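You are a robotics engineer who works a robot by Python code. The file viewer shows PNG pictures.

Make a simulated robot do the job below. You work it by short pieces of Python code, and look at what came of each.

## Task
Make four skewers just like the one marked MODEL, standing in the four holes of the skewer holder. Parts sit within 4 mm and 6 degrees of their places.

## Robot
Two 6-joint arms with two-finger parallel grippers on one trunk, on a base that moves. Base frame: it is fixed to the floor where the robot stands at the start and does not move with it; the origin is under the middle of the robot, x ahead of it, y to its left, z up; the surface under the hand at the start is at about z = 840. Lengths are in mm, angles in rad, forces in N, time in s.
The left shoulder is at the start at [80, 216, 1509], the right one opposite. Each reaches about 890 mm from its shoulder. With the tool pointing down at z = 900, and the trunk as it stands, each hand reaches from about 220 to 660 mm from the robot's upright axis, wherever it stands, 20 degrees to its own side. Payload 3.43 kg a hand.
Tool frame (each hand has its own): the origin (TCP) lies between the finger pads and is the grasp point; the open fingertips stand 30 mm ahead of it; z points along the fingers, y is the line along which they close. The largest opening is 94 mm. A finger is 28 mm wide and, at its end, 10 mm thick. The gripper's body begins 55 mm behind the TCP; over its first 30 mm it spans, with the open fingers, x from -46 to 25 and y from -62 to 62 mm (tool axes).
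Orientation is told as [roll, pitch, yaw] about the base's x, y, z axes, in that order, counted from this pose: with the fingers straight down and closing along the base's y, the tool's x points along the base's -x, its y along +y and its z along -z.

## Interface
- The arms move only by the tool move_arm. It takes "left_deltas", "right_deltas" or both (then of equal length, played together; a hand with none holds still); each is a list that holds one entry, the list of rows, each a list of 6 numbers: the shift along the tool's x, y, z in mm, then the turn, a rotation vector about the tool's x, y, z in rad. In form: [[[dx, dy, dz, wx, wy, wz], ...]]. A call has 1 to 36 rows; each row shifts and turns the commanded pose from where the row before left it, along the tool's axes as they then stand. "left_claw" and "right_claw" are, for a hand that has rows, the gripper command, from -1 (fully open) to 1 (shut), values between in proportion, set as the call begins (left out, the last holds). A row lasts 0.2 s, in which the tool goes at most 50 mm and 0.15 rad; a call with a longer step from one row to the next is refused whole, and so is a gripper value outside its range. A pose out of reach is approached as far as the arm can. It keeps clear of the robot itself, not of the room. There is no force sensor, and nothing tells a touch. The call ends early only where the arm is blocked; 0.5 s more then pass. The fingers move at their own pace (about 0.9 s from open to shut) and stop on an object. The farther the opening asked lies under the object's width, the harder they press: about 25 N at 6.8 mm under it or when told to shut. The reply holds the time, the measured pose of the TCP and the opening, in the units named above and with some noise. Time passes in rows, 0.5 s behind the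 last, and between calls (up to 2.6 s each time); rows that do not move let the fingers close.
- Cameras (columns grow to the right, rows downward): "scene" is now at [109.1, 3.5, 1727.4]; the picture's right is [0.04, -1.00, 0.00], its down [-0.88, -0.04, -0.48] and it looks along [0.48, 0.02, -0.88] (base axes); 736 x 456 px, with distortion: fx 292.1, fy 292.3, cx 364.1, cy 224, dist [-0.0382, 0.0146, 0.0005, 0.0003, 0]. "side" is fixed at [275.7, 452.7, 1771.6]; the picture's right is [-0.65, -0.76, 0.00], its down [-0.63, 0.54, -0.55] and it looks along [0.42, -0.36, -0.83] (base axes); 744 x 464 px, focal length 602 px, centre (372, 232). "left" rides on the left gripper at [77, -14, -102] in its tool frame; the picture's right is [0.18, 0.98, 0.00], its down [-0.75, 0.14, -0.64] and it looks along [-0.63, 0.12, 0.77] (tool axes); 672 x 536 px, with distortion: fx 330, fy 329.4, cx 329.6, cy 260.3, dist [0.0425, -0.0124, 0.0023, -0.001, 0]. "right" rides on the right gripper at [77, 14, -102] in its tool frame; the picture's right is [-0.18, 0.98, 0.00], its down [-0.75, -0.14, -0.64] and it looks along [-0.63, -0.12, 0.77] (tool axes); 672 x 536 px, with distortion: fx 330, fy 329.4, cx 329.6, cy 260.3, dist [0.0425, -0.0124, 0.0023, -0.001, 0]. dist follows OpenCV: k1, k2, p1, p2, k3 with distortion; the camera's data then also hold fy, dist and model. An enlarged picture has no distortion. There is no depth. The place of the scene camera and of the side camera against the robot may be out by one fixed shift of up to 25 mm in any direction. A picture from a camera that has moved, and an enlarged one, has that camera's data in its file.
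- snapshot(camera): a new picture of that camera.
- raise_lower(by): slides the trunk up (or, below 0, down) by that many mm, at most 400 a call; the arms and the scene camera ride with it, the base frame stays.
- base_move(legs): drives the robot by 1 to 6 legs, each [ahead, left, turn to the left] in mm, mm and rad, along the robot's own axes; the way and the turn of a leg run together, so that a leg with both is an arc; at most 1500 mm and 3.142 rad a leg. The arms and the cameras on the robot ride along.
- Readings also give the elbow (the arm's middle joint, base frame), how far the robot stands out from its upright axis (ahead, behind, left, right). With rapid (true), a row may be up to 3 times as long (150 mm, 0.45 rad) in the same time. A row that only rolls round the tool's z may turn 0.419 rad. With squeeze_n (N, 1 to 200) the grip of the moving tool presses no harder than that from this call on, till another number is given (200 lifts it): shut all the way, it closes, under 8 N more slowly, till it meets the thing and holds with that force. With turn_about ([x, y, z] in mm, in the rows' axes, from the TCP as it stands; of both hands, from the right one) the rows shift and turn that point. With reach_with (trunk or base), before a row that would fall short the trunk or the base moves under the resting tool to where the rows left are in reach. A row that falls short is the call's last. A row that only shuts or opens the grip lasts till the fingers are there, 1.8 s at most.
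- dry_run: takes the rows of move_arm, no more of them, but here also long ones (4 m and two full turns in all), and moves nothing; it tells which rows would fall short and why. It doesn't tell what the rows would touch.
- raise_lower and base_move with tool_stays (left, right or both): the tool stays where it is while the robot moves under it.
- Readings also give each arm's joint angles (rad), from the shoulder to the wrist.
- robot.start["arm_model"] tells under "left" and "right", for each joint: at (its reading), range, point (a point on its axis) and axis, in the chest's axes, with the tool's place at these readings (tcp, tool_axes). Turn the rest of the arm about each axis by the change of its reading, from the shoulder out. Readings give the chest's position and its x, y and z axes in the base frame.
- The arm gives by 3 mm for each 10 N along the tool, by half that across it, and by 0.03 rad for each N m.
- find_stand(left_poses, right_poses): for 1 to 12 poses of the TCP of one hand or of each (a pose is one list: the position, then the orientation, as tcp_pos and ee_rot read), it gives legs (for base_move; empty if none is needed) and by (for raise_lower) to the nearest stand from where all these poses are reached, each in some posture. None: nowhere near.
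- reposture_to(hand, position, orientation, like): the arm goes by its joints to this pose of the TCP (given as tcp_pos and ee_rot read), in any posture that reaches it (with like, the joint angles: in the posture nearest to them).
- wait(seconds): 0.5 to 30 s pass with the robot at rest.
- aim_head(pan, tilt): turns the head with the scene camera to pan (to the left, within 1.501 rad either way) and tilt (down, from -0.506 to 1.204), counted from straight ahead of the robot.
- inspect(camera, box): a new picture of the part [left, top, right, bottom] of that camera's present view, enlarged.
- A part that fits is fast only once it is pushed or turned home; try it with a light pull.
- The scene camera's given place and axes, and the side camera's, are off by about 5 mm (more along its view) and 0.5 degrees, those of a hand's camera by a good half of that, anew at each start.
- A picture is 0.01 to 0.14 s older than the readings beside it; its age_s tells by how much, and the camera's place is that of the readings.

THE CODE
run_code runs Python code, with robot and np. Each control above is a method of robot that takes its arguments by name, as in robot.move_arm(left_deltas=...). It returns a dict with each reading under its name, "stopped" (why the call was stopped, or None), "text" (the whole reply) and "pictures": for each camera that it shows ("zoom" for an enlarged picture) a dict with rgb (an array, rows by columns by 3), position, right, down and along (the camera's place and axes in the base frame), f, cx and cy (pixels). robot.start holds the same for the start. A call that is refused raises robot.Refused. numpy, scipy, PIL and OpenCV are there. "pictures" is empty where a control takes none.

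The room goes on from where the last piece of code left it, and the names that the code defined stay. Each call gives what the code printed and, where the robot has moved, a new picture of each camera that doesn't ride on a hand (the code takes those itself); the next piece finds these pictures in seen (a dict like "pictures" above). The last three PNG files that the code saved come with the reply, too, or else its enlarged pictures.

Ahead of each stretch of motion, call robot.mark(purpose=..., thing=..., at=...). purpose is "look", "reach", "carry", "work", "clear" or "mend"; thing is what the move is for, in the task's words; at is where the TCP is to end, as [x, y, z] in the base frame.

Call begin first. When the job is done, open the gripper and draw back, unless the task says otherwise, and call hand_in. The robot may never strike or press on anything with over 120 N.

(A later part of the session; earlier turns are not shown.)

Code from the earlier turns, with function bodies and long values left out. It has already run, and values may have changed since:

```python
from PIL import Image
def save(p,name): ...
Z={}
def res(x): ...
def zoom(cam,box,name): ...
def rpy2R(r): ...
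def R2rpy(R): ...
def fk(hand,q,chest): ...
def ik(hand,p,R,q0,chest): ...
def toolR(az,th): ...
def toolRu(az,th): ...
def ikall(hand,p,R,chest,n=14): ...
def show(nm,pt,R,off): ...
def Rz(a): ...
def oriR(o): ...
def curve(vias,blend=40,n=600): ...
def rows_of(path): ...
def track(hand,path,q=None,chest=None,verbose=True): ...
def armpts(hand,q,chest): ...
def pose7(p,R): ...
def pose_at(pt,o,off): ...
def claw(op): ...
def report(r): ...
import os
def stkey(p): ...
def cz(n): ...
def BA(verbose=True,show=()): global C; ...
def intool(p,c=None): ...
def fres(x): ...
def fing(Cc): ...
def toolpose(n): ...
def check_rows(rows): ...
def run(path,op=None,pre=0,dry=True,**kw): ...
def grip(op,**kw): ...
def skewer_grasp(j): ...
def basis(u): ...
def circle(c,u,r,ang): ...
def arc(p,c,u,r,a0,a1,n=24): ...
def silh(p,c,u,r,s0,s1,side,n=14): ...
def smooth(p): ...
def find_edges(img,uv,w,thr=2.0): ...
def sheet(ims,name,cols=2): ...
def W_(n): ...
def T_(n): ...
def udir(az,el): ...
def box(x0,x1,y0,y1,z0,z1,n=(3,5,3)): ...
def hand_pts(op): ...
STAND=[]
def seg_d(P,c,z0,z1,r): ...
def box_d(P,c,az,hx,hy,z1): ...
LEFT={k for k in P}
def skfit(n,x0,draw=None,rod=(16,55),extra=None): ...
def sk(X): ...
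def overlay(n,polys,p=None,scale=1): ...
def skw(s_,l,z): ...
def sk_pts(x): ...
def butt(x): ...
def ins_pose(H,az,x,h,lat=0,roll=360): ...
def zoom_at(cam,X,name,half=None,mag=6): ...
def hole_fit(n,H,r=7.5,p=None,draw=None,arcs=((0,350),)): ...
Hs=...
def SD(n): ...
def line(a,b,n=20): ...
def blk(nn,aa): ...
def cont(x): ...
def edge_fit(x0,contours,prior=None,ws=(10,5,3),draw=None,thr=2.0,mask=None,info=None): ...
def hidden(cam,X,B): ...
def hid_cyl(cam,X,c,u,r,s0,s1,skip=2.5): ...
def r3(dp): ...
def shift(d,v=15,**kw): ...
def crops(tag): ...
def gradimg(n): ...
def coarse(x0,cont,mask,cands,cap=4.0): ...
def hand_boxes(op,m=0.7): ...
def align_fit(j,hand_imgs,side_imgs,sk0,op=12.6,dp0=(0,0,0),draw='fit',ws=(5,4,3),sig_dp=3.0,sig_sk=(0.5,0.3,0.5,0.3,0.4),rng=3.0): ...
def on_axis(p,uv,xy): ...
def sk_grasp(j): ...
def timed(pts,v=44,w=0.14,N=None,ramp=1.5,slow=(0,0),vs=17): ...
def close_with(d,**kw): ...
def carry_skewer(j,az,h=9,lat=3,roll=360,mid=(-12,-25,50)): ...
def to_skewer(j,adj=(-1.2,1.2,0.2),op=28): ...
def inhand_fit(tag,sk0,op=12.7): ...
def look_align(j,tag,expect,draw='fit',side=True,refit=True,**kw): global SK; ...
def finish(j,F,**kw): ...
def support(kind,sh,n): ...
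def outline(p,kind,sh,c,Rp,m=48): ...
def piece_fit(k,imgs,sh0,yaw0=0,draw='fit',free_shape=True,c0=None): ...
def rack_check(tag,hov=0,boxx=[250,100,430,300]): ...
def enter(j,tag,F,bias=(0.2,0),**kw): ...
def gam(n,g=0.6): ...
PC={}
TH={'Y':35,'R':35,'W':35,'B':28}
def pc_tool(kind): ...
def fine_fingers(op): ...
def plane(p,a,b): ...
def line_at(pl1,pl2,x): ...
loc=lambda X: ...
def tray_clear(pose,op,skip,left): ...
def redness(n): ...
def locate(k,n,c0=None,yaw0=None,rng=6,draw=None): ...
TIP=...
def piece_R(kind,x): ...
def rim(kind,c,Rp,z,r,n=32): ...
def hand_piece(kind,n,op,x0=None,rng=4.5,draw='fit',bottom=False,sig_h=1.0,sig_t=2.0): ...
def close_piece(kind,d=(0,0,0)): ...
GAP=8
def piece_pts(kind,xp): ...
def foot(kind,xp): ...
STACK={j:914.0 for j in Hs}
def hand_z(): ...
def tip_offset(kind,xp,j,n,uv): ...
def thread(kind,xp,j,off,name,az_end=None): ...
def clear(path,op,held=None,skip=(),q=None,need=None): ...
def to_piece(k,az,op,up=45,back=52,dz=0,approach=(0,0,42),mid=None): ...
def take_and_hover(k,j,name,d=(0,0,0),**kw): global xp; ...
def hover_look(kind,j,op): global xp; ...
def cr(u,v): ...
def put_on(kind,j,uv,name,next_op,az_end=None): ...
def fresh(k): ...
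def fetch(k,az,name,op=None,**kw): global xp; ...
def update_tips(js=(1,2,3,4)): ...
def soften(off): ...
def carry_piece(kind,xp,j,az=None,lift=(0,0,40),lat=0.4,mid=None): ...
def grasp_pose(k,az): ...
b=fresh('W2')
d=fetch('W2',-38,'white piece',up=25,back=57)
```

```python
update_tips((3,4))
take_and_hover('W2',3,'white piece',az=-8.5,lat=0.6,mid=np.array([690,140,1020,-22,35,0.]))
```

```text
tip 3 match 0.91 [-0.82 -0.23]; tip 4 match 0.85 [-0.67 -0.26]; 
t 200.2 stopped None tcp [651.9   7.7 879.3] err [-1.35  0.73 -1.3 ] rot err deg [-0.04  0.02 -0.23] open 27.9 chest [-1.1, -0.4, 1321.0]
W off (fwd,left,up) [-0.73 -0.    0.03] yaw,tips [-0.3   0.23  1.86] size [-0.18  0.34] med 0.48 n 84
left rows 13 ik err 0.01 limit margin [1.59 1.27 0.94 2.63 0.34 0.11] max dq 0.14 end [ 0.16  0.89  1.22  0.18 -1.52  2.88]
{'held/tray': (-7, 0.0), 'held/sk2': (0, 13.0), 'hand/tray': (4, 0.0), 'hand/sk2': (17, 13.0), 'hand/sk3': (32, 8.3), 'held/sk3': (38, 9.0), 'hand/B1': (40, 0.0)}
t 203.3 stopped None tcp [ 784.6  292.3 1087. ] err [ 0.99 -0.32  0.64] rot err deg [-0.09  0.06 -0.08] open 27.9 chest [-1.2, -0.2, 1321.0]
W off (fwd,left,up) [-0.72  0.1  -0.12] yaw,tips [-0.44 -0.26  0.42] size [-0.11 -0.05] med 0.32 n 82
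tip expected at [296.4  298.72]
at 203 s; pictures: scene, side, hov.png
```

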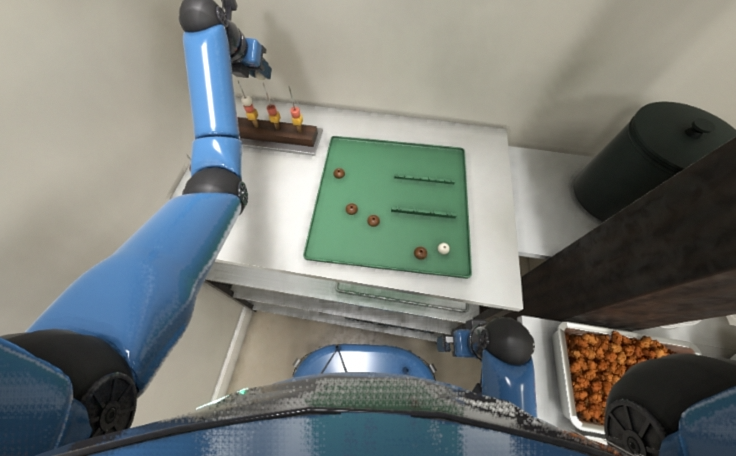

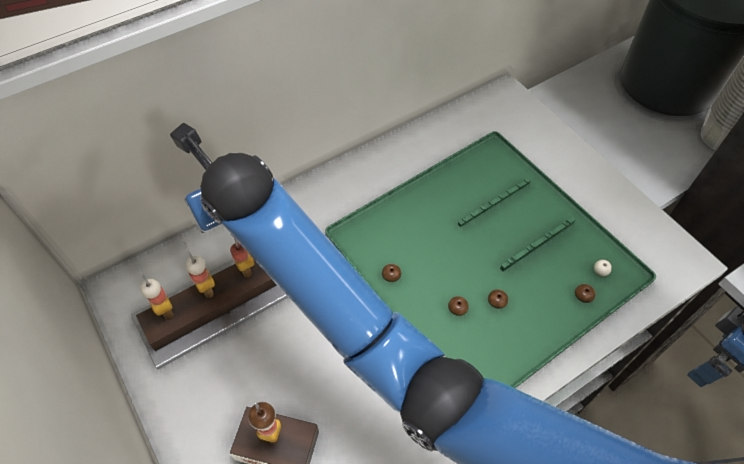

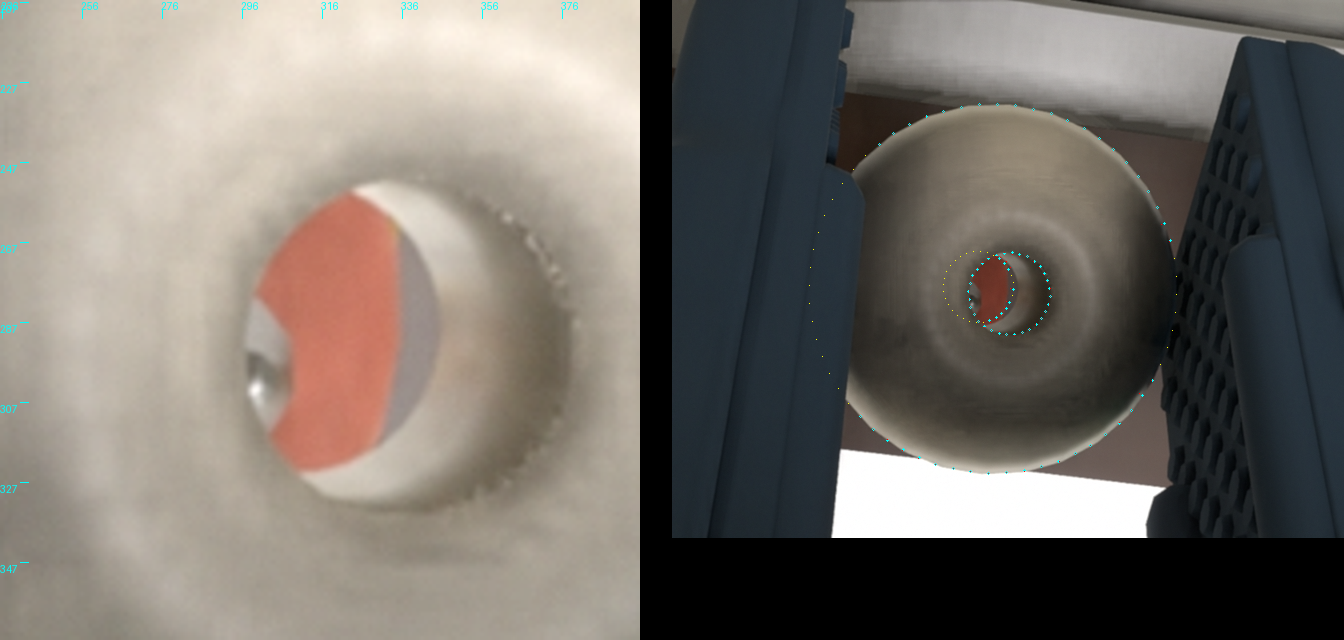

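```python
put_on('W',3,cr(250,383),'white piece',42)
b=fresh('W4'); assert b[3] and np.linalg.norm(b[0][:2]-PC['W4'][:2])<2.5
PC['W4'][:2]=(PC['W4'][:2]+b[0][:2])/2
d=fetch('W4',-72,'white piece',up=22,back=57); print(d)
```

```text
tip - foot: seen [-1.49 -0.02 -8.3 ] by readings [-1.17  0.13 -8.3 ]
left rows 8 ik err 0.01 limit margin [1.71 1.27 1.09 2.68 0.48 0.12] max dq 0.06 end [ 0.16  0.8   1.12  0.18 -1.34  2.84]
{'hand/sk1': (18, 8.0), 'hand/sk3': (27, 8.0)}
t 205.1 stopped None tcp [782.6 292.2 999. ] err [-0.4  -0.53 -1.07] rot err deg [-0.18  0.08 -0.15] open 27.9 chest [-1.1, -0.2, 1321.1]
W off (fwd,left,up) [-0.73  0.13 -0.1 ] yaw,tips [ 0.49 -0.23  0.71] size [ 0.04 -0.03] med 0.34 n 73
moved in the fingers 0.04
t 205.9 stopped None tcp [781.6 291.5 998.3] err [-1.4  -1.23 -1.77] rot err deg [-0.18  0.08 -0.15] open 41.9 chest [-1.0, -0.2, 1321.0]
W4 seen by side [-0.39 -0.05] 0.0 med 0.30 score 4.5
at the piece (24.4, 'rim')
left rows 20 ik err 0.01 limit margin [1.1  1.34 0.6  2.58 0.35 0.15] max dq 0.15 end [-0.76  0.19  1.74  0.28 -1.38  2.67]
{'hand/sk2': (1, 1.3), 'hand/tray': (4, 20.0), 'hand/sk1': (12, 0.7), 'hand/sk3': (20, 0.0), 'hand/B4': (27, 20.0)}
t 210.2 stopped None tcp [ 412.5 -182.9  880.8] err [-1.   -0.28  0.2 ] rot err deg [-0.13 -0.19 -0.07] open 41.9 chest [-1.3, -0.5, 1321.0]
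W off (fwd,left,up) [-0.91  0.21 -0.46] yaw,tips [-1.71  0.24 -2.48] size [-0.29 -0.25] med 0.31 n 113
[-0.08  0.93 -0.46]
at 210 s; pictures: scene, side, seat.png, grasp.png
```

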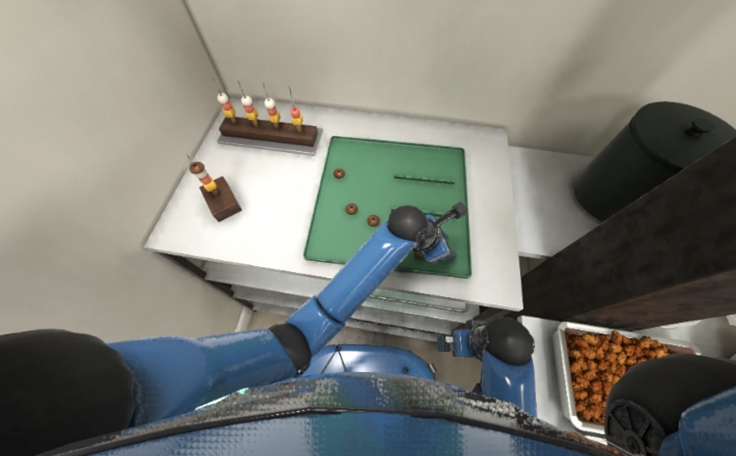

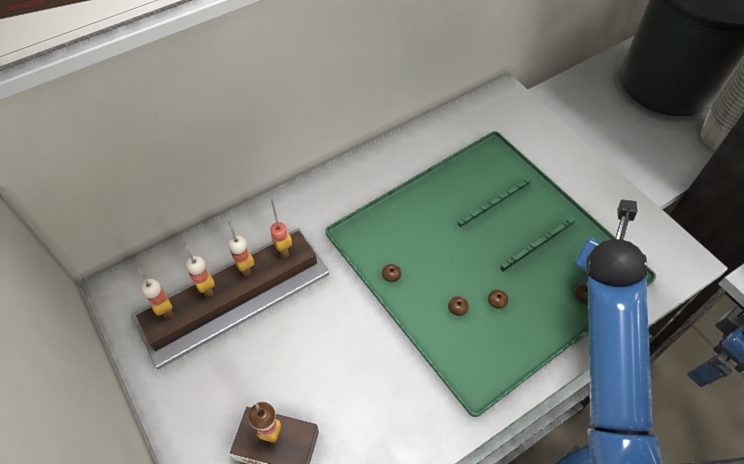

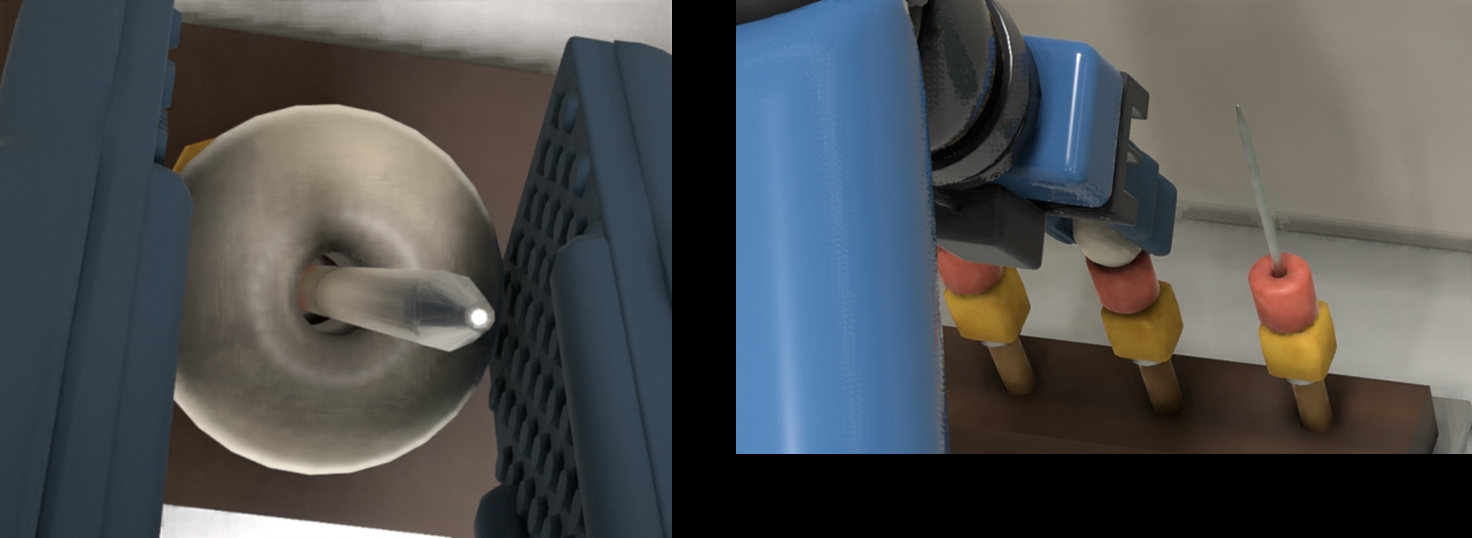

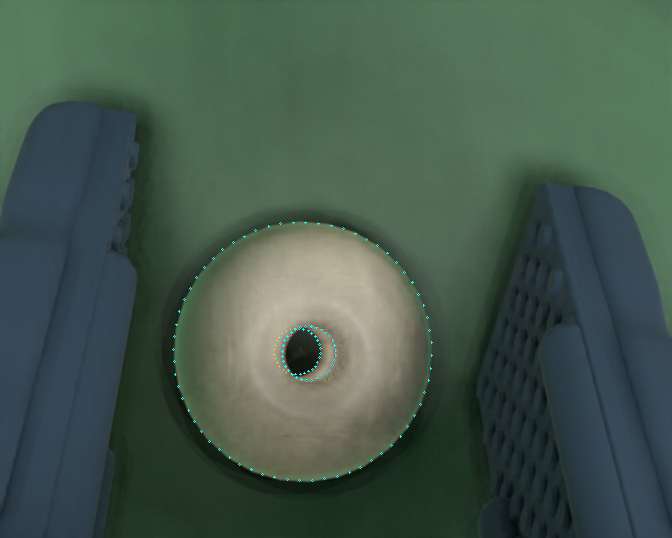

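```python
update_tips((4,))
take_and_hover('W4',4,'white piece',lat=1.0)
```

```text
tip 4 match 0.87 [-0.67 -0.26]; 
t 211.3 stopped None tcp [ 412.7 -183.   881.3] err [-0.8  -0.38  0.7 ] rot err deg [-0.13 -0.19 -0.07] open 26.5 chest [-1.2, -0.4, 1321.0]
W off (fwd,left,up) [-1.14 -0.   -0.36] yaw,tips [-0.77  0.32 -2.26] size [-0.15 -0.26] med 0.48 n 84
left rows 18 ik err 0.01 limit margin [1.1  1.31 0.6  2.58 0.24 0.09] max dq 0.14 end [ 0.06  0.85  1.3   0.16 -1.56  2.9 ]
{'held/tray': (-8, 0.0), 'held/sk3': (0, 18.0), 'hand/tray': (4, 0.0), 'hand/sk3': (16, 18.0), 'held/B4': (25, 0.0), 'hand/B4': (26, 0.0), 'hand/sk2': (43, 18.0)}
t 215.4 stopped None tcp [ 775.6  225.3 1085.6] err [ 0.05  0.73 -1.16] rot err deg [ 0.13 -0.27  0.03] open 26.7 chest [-1.3, -0.1, 1321.0]
W off (fwd,left,up) [-1.13  0.14 -0.31] yaw,tips [-0.22  0.07 -1.29] size [-0.15  0.08] med 0.35 n 82
tip expected at [318.93 305.83]
at 215 s; pictures: scene, side, hov.png
```

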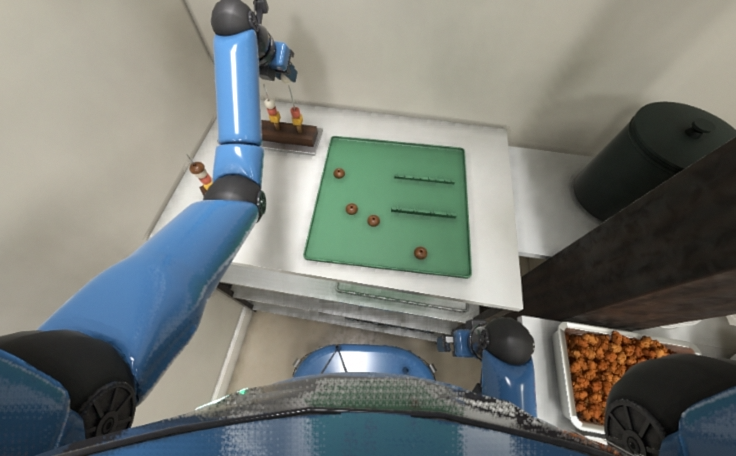

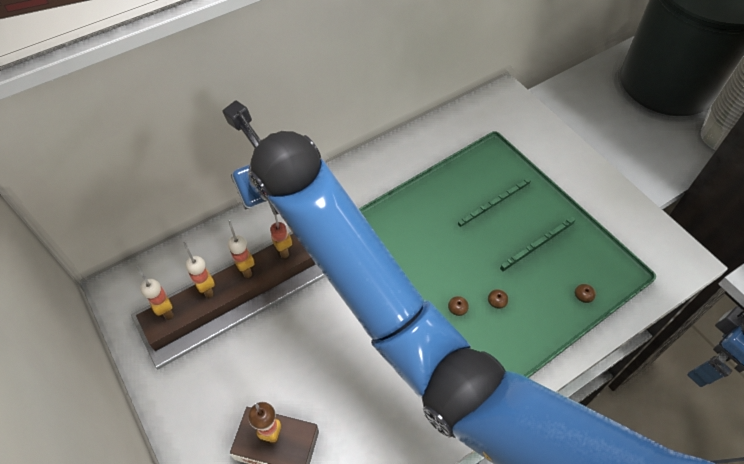

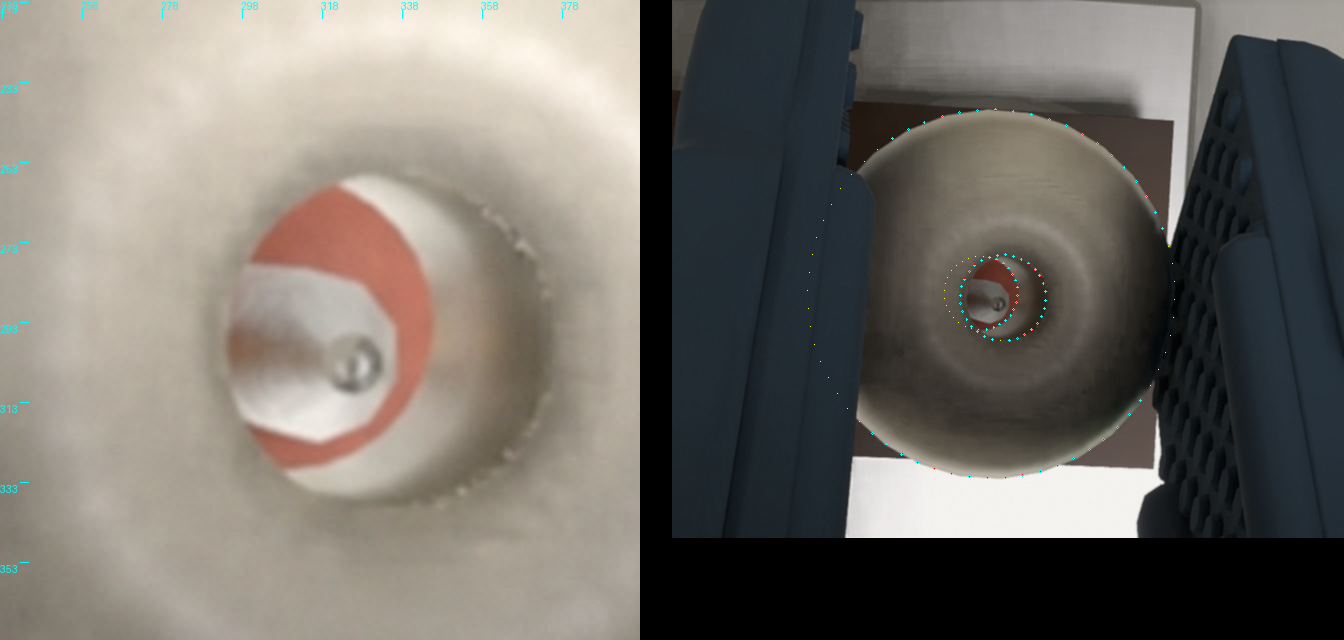

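```python
put_on('W',4,cr(355,364),'white piece',46)
TH['B']=35
b=fresh('B1'); assert np.linalg.norm(b[0][:2]-PC['B1'][:2])<2.5
for az in (-30,-40,-50): print(az,tray_clear(grasp_pose('B1',az),46,'B1',LEFT))
d=fetch('B1',-36,'brown cap',up=15,back=55,dz=3); print(d, hand_z()[0]+hand_z()[1]@[-14,0,30])
zoom_at('scene',PC['B1'],'bs',mag=10); save(Z['bs'],'j1.png')
```

```text
tip - foot: seen [-1.22 -2.16 -7.74] by readings [-1.37 -1.48 -7.74]
left rows 8 ik err 0.02 limit margin [1.81 1.31 1.17 2.7  0.45 0.1 ] max dq 0.06 end [ 0.06  0.75  1.21  0.17 -1.37  2.87]
{'hand/sk2': (18, 6.7)}
t 217.4 stopped None tcp [ 773.9  223.1 1001.7] err [-1.15 -0.05  0.68] rot err deg [ 0.08 -0.08 -0.03] open 26.7 chest [-1.1, -0.2, 1321.0]
W off (fwd,left,up) [-1.12  0.12 -0.38] yaw,tips [ 1.96  0.38 -0.67] size [ 0.02 -0.17] med 0.26 n 67
moved in the fingers 0.08
t 218.1 stopped None tcp [ 774.1  223.1 1001.5] err [-0.95 -0.05  0.48] rot err deg [ 0.08 -0.08 -0.03] open 45.8 chest [-1.1, -0.3, 1321.0]
B1 seen by side [-0.1   0.79] -0.0 med 0.47 score 2.4
-30 (6.6, 'rim')
-40 (7.1, 'rim')
-50 (8.6, 'rim')
at the piece (9.7, 'rim')
left rows 11 ik err 0.01 limit margin [1.76 1.41 0.95 2.56 0.48 0.13] max dq 0.13 end [-0.1   0.34  1.52  0.3  -1.33  2.63]
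{'hand/sk3': (3, 1.7), 'hand/tray': (5, 11.0), 'hand/sk2': (9, 0.0)}
t 220.6 stopped None tcp [640.   96.2 879.4] err [-2.68 -1.11 -2.3 ] rot err deg [-0.05  0.17  0.06] open 45.8 chest [-1.2, -0.5, 1321.0]
B off (fwd,left,up) [-0.45  1.55 -0.79] yaw,tips [-0.87 -0.19 -2.76] size [-0.91 -0.18] med 0.27 n 114
[ 0.55  1.52 -0.79] [645.4   92.98 846.2 ]
at 221 s; pictures: scene, side, seat.png, grasp.png, j1.png
```

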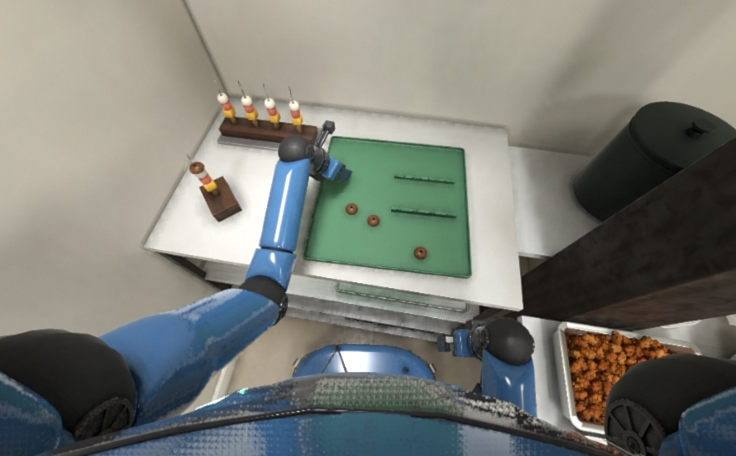

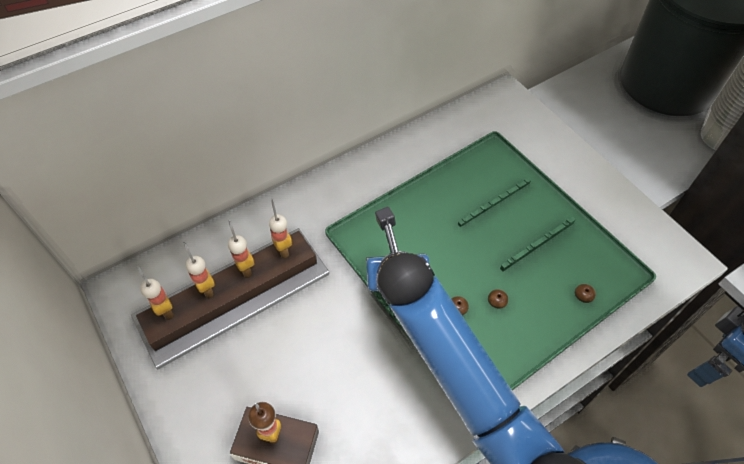

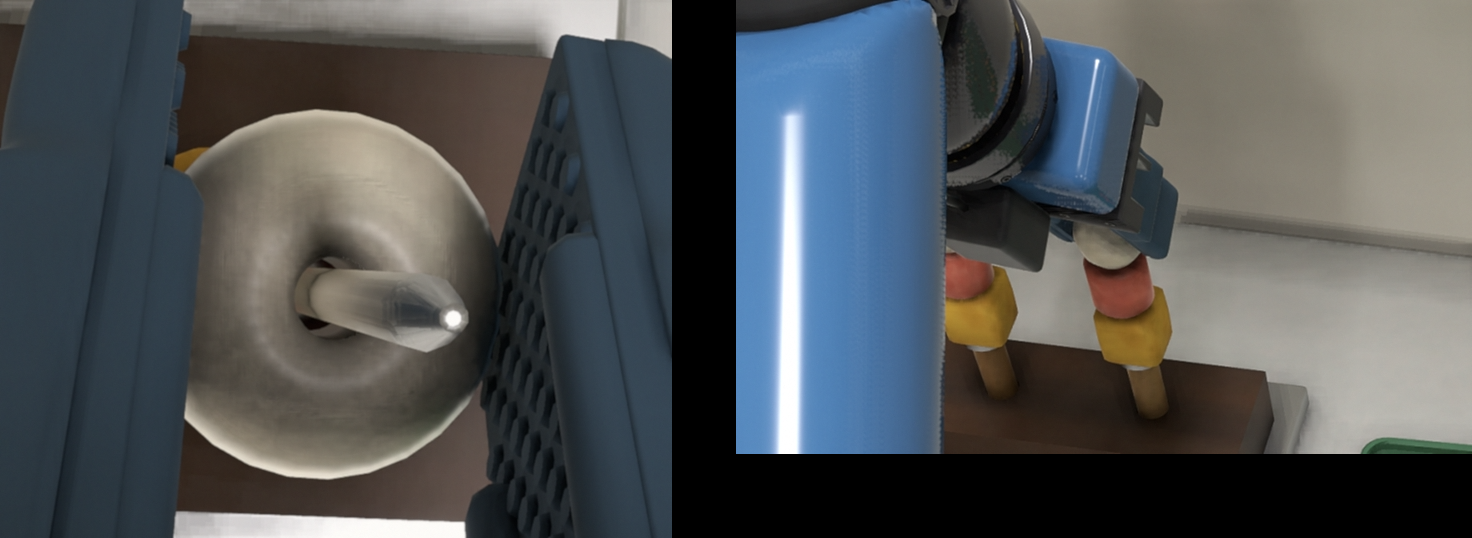

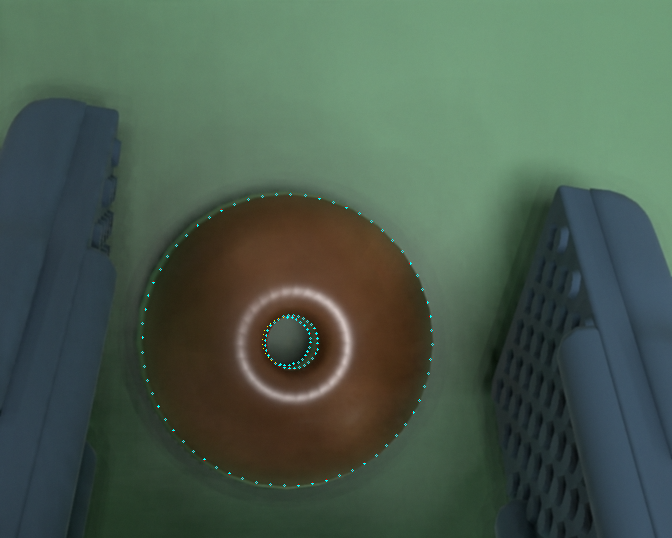

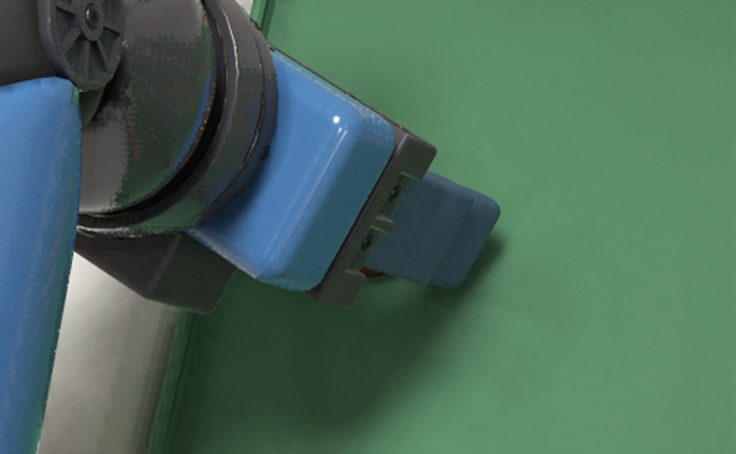

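```python
r=close_piece('B',np.r_[0.7*d[:2],-2.0])
zoom('left',[255,150,415,278],'p1a'); os.remove('p1a.png'); xp=hand_piece('B','p1a',r['left_opening'],bottom=True,draw='grasp')
```

```text
t 222.0 stopped None tcp [642.5  98.1 878.6] err [-0.57 -0.27 -1.1 ] rot err deg [-0.05  0.17  0.06] open 33.5 chest [-1.3, -0.4, 1321.1]
B off (fwd,left,up) [-0.08 -0.07  0.21] yaw,tips [-1.19 -0.34  0.59] size [-0.07  0.29] med 0.40 n 91
at 222 s; pictures: scene, side, grasp.png
```

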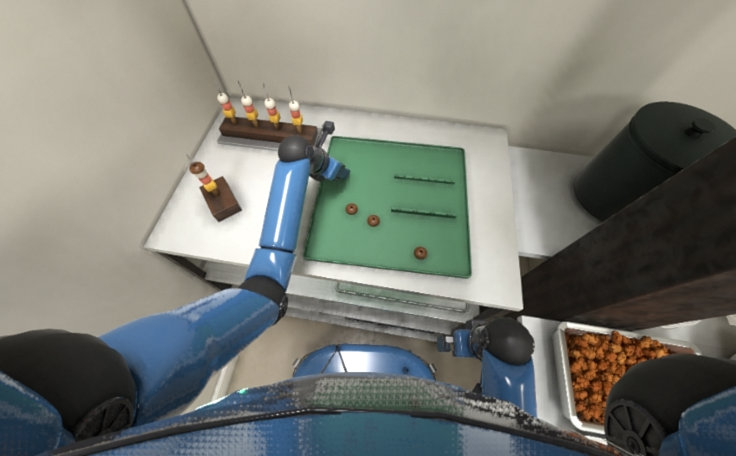

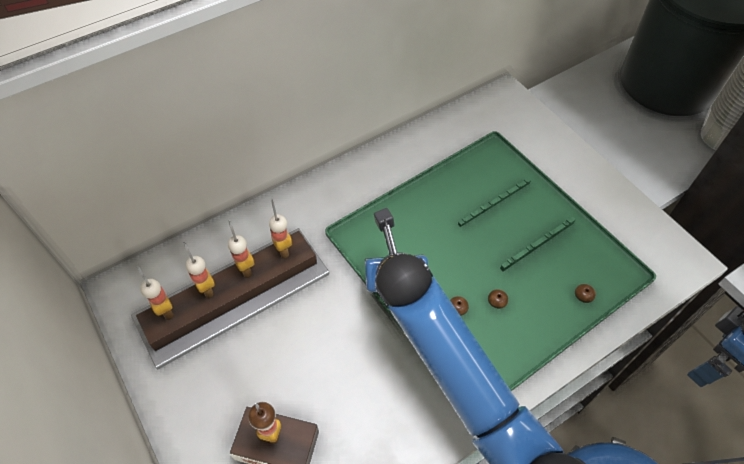

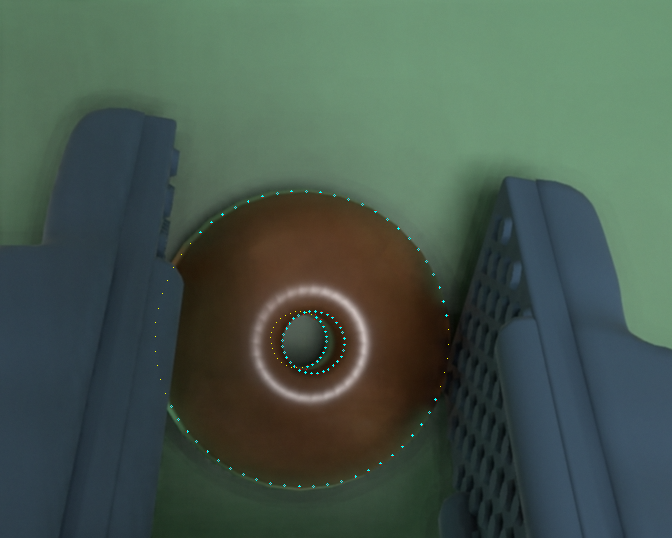

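```python
LEFT.discard('B1'); path,want=carry_piece('B',xp,4,lat=0.6)
robot.mark(purpose='carry',thing='brown cap',at=[float(x) for x in path[-1,:3]-[0,0,TIP[4][2]+GAP-STACK[4]]]); r=run(path); hover_look('B',4,r['left_opening'])
```

```text
left rows 11 ik err 0.01 limit margin [1.77 1.31 0.93 2.56 0.33 0.09] max dq 0.12 end [ 0.06  0.85  1.3   0.16 -1.56  2.9 ]
{'held/tray': (-9, 0.0), 'held/sk3': (-2, 11.0), 'hand/tray': (3, 0.0), 'hand/sk3': (18, 11.0), 'hand/sk2': (40, 11.0)}
t 224.7 stopped None tcp [ 773.4  225.1 1083.3] err [-0.35  0.99 -1.  ] rot err deg [-0.18 -0.14 -0.02] open 32.9 chest [-1.3, -0.3, 1321.1]
B off (fwd,left,up) [-0.66 -0.19  0.05] yaw,tips [-1.93  0.1  -2.57] size [ 0.02 -0.19] med 0.44 n 93
tip expected at [315.1  281.12]
at 225 s; pictures: scene, side, hov.png
```

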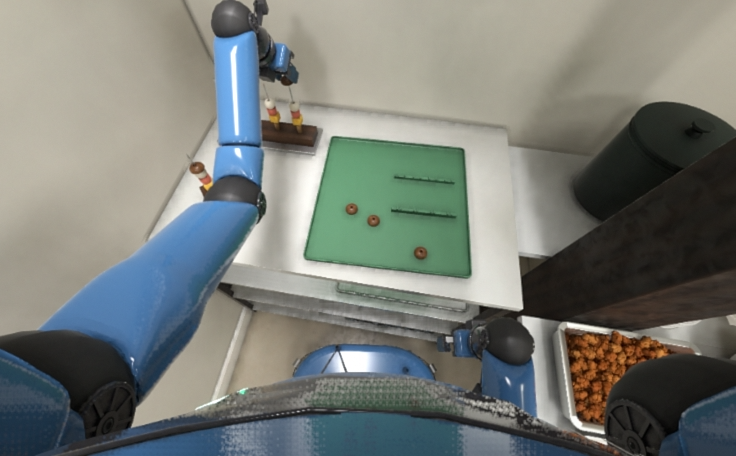

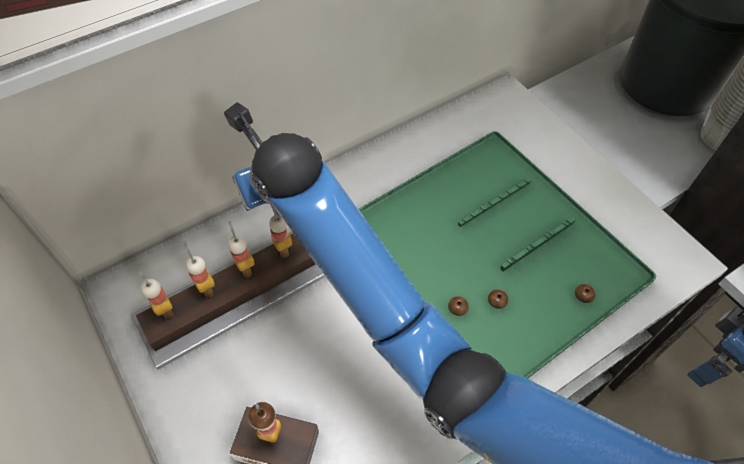

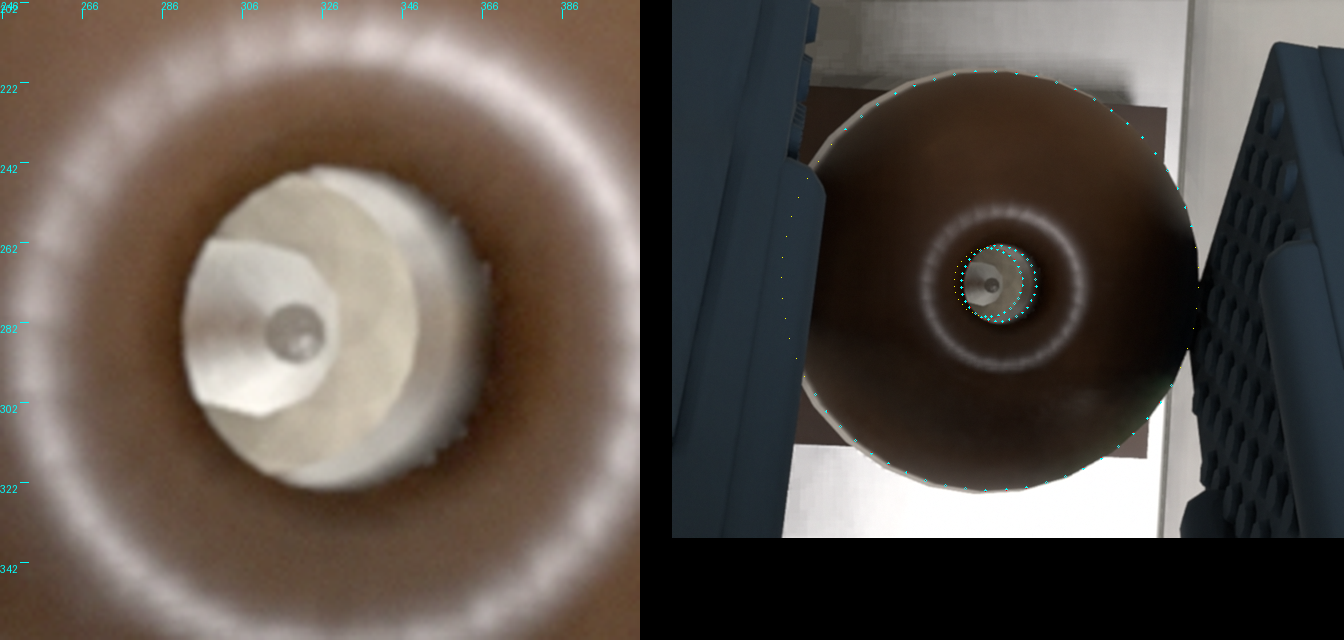

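```python
put_on('B',4,cr(296,333),'brown cap',46)
print(STACK)
b=fresh('B2')
```

```text
tip - foot: seen [-0.37 -1.02 -7.63] by readings [-0.01 -0.65 -7.63]
left rows 7 ik err 0.01 limit margin [1.81 1.32 1.21 2.7  0.45 0.1 ] max dq 0.04 end [ 0.06  0.77  1.24  0.16 -1.43  2.88]
{'hand/sk2': (23, 7.0)}
t 226.7 stopped None tcp [ 773.9  223.9 1021. ] err [ 0.15  0.3  -1.67] rot err deg [-0.18 -0.14 -0.02] open 32.9 chest [-1.1, -0.2, 1321.0]
B off (fwd,left,up) [-0.68  0.22  0.87] yaw,tips [0.09 0.22 0.73] size [ 1.28 -0.07] med 0.37 n 77
moved in the fingers 0.92
t 227.5 stopped None tcp [ 774.1  223.8 1020.8] err [ 0.35  0.2  -1.87] rot err deg [-0.18 -0.14 -0.02] open 46.4 chest [-1.1, -0.3, 1321.0]
{1: 986.0, 2: 986.0, 3: 986.0, 4: 1002.0}
B2 seen by side [-1.42  0.4 ] -0.0 med 0.79 score 3.1
at 228 s; pictures: scene, side, seat.png
```

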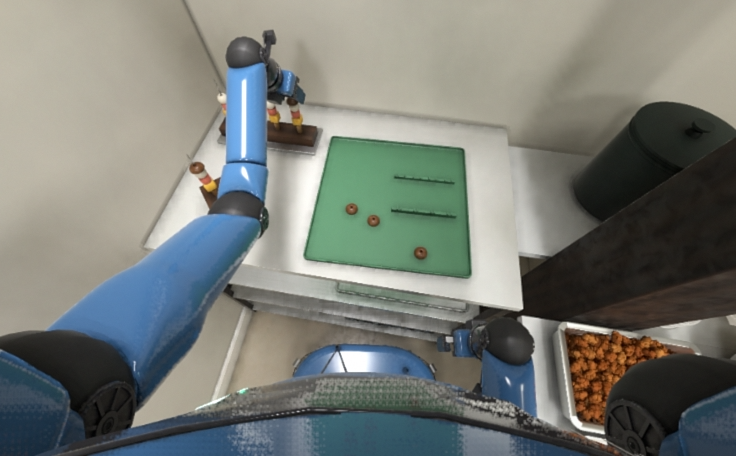

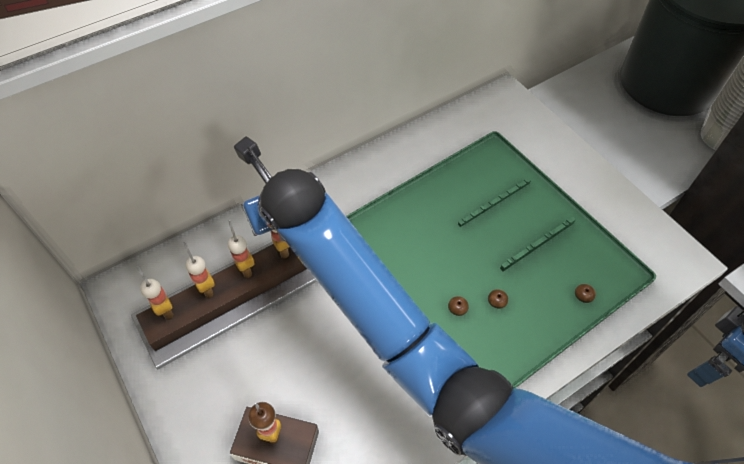

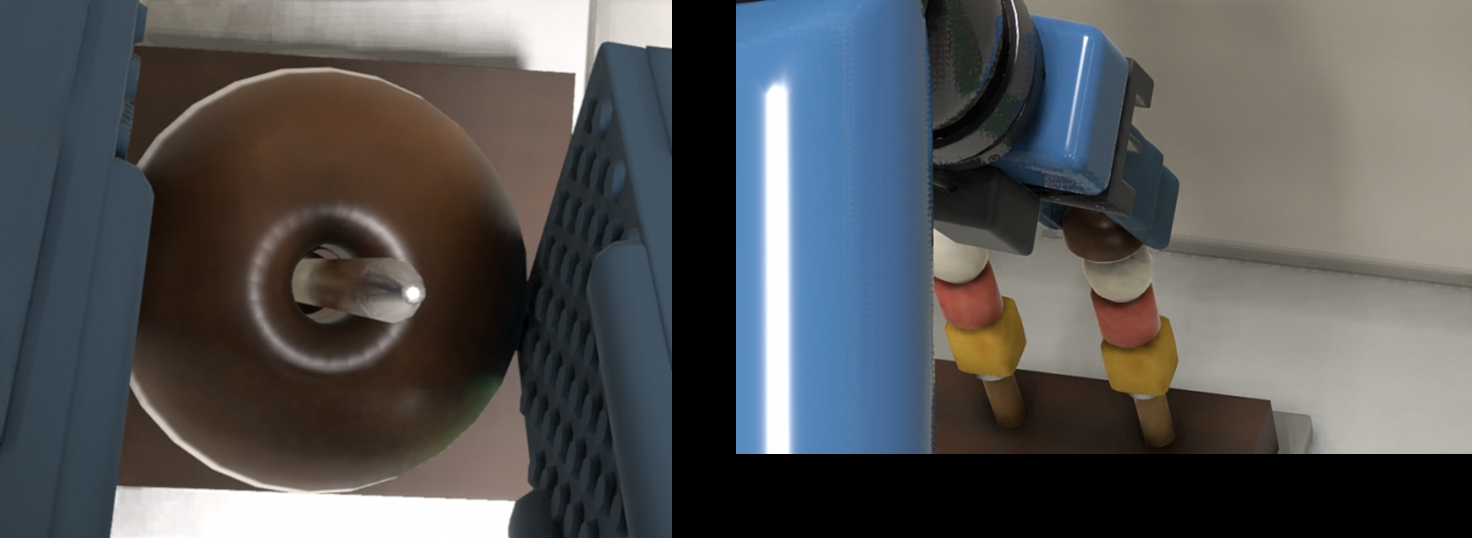

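```python
path=to_piece('B2',-45,46,up=20,back=56,dz=3)
print(np.round(path,1))
```

```text
at the piece (17.6, 'B3')
left rows 13 ik err 0.01 limit margin [1.66 1.22 0.59 2.54 0.37 0.12] max dq 0.14 end [-0.21  0.07  1.89  0.32 -1.44  2.61]
{'hand/sk3': (3, 1.3), 'hand/tray': (5, 13.0), 'hand/sk2': (18, 1.0), 'hand/B3': (18, 13.0)}
[[ 773.7  223.6 1022.7  -13.    35.     0. ]
 [ 768.7  224.8 1024.5  -13.    35.     0. ]
 [ 754.1  228.1 1029.9  -13.    35.     0. ]
 [ 728.4  233.1 1038.5  -13.1   35.     0. ]
 [ 694.3  213.1 1027.5  -17.1   35.     0. ]
 [ 665.7  186.6 1010.1  -21.8   35.     0. ]
 [ 637.1  160.   992.7  -26.4   35.     0. ]
 [ 608.5  133.5  975.3  -31.1   35.     0. ]
 [ 580.   107.   957.9  -35.8   35.     0. ]
 [ 551.4   80.5  940.5  -40.5   35.     0. ]
 [ 527.3   58.1  922.7  -44.4   35.     0. ]
 [ 523.9   54.9  902.5  -45.    35.     0. ]
 [ 523.9   54.9  887.2  -45.    35.     0. ]
 [ 523.9   54.9  881.7  -45.    35.     0. ]]
at 228 s; pictures: none, as the robot has not moved
```

```python
d=fetch('B2',-45,'brown cap',op=46,up=20,back=56,dz=3); print(d)
Z['c4']=zoom_at('side',Hs[4]+[0,0,80],'c4',mag=6); save_=sheet([Image.fromarray(Z['c4']['rgb'])],'sk4')
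```

```text
at the piece (17.6, 'B3')
left rows 13 ik err 0.01 limit margin [1.66 1.22 0.59 2.54 0.37 0.12] max dq 0.14 end [-0.21  0.07  1.89  0.32 -1.44  2.61]
{'hand/sk3': (3, 1.3), 'hand/tray': (5, 13.0), 'hand/sk2': (18, 1.0), 'hand/B3': (18, 13.0)}
t 230.6 stopped None tcp [523.9  54.9 879.3] err [ 0.03 -0.02 -2.4 ] rot err deg [-0.06  0.13  0.  ] open 46.4 chest [-1.2, -0.3, 1321.0]
B off (fwd,left,up) [-1.33 -0.28 -0.86] yaw,tips [ 0.98  0.11 -3.07] size [-1.02 -0.23] med 0.38 n 114
[-1.14  0.74 -0.86]
at 231 s; pictures: scene, side, grasp.png, sk4.png
```

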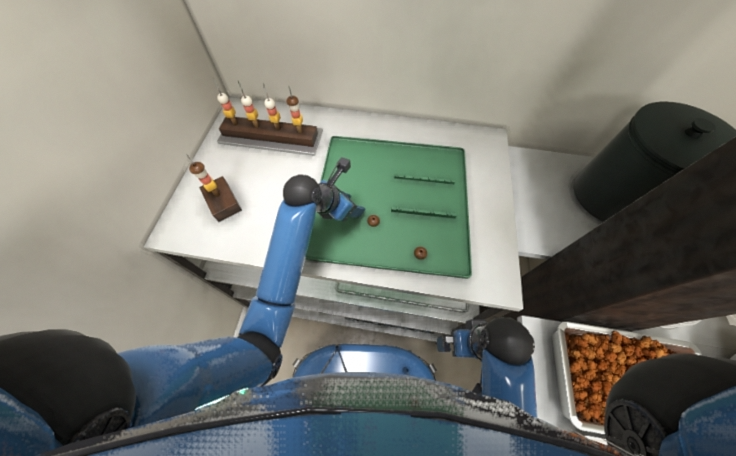

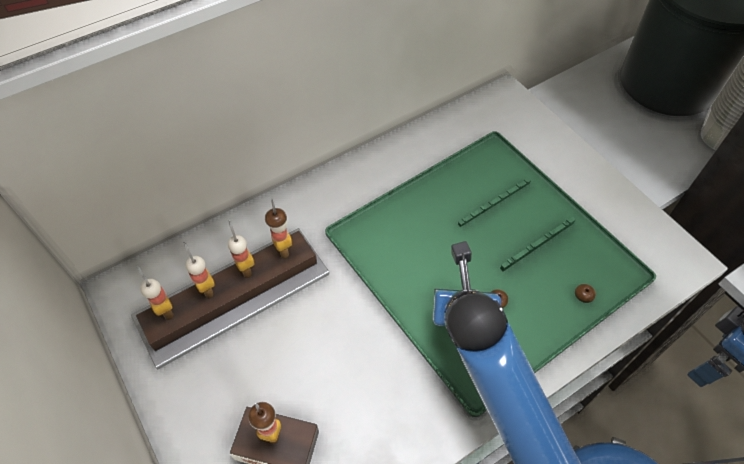

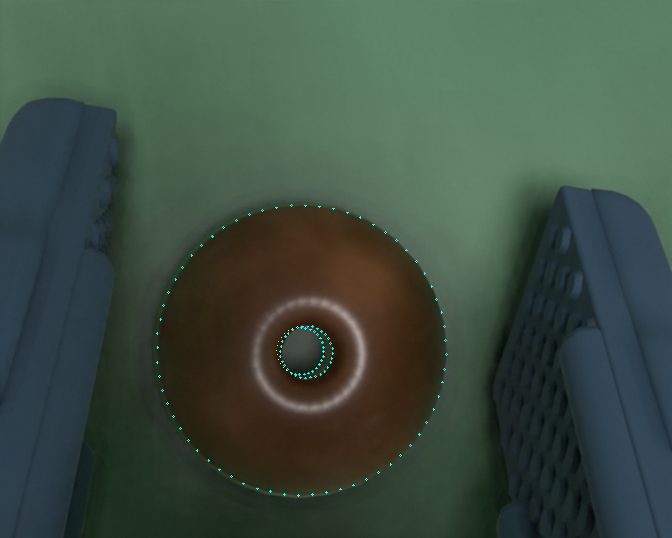

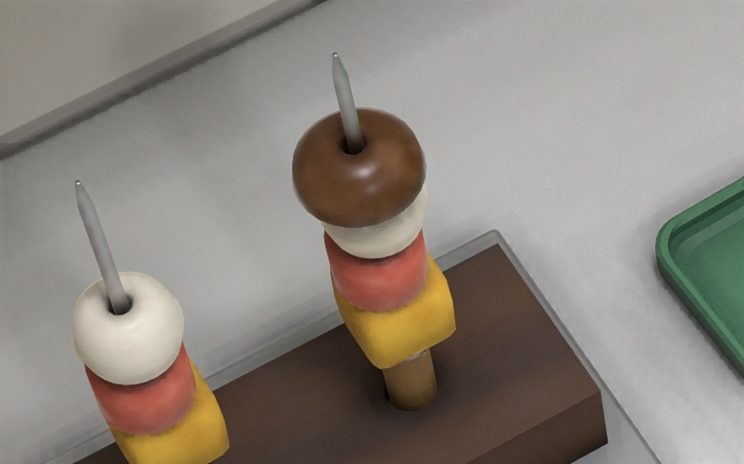

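```python
print(STAND)
_st=list(STAND)
for j,az in ((3,-8.5),(2,-7.4),(1,-7.4)):
    for i in range(4): STAND[i]=(STAND[i][0],STAND[i][1],1002.)
    o=[az,35,0]; seat=np.r_[np.r_[Hs[j][:2],986.6]-oriR(o)@foot('B',pc_tool('B').tolist()+[0,0,0] if False else xp),o]
    out=seat+np.r_[-56*udir(az,0)+[0,0,25],0,0,0]
    print(j); 
    try: clear(np.array([seat,(seat+out)/2,out]),46,skip=(j-1,))
    except AssertionError as e: print('assert',e)
STAND[:]=_st
print(STAND)
```

```text
[(np.float64(807.97), np.float64(430.99), 986.0), (np.float64(798.9), np.float64(361.35), 986.0), (np.float64(789.88), np.float64(291.69), 986.0), (np.float64(780.86), np.float64(222.04), 1002.0)]
3
left rows 2 ik err 0.02 limit margin [1.68 1.35 1.09 2.67 0.42 0.14] max dq 0.17 end [ 0.19  0.69  1.48  0.19 -1.58  2.86]
{'hand/sk1': (10, 0.0), 'hand/sk3': (12, 0.0)}
2
left rows 2 ik err 0.01 limit margin [1.56 1.27 0.96 2.62 0.46 0.23] max dq 0.19 end [ 0.3   0.76  1.35  0.24 -1.54  2.77]
{'hand/sk0': (10, 0.0), 'hand/sk2': (11, 0.0)}
1
left rows 2 ik err 0.00 limit margin [1.46 1.13 0.68 2.56 0.53 0.34] max dq 0.25 end [ 0.41  0.86  1.16  0.3  -1.48  2.66]
{'hand/sk1': (11, 0.0)}
[(np.float64(807.97), np.float64(430.99), 986.0), (np.float64(798.9), np.float64(361.35), 986.0), (np.float64(789.88), np.float64(291.69), 986.0), (np.float64(780.86), np.float64(222.04), 1002.0)]
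at 231 s; pictures: none, as the robot has not moved
```

```python
take_and_hover('B2',3,'brown cap',d=np.r_[0.7*d[:2],-1.8],lat=0.6,az=-8.5)
```

```text
t 231.6 stopped None tcp [523.2  55.1 879. ] err [ 0.13 -0.34 -0.9 ] rot err deg [-0.06  0.13  0.  ] open 34.4 chest [-1.2, -0.4, 1321.1]
B off (fwd,left,up) [-0.99 -0.03 -0.15] yaw,tips [ 0.8   0.62 -2.68] size [ 0.1 -0.2] med 0.57 n 100
left rows 14 ik err 0.01 limit margin [1.66 1.22 0.59 2.54 0.29 0.12] max dq 0.15 end [ 0.16  0.89  1.22  0.18 -1.52  2.88]
{'held/tray': (-9, 0.0), 'held/sk2': (-2, 14.0), 'hand/tray': (3, 0.0), 'hand/sk2': (18, 14.0), 'hand/B3': (22, 0.0), 'held/B3': (37, 1.3), 'hand/sk1': (41, 14.0), 'hand/sk3': (42, 14.0)}
t 234.9 stopped None tcp [ 782.   293.9 1083. ] err [-1.46  0.63 -1.65] rot err deg [-0.27 -0.2  -0.35] open 34.6 chest [-1.2, -0.1, 1321.1]
B off (fwd,left,up) [-0.85 -0.08 -0.43] yaw,tips [ 1.16  0.06 -2.99] size [-0.2  -0.17] med 0.49 n 99
tip expected at [309.83 288.28]
at 235 s; pictures: scene, side, hov.png
```

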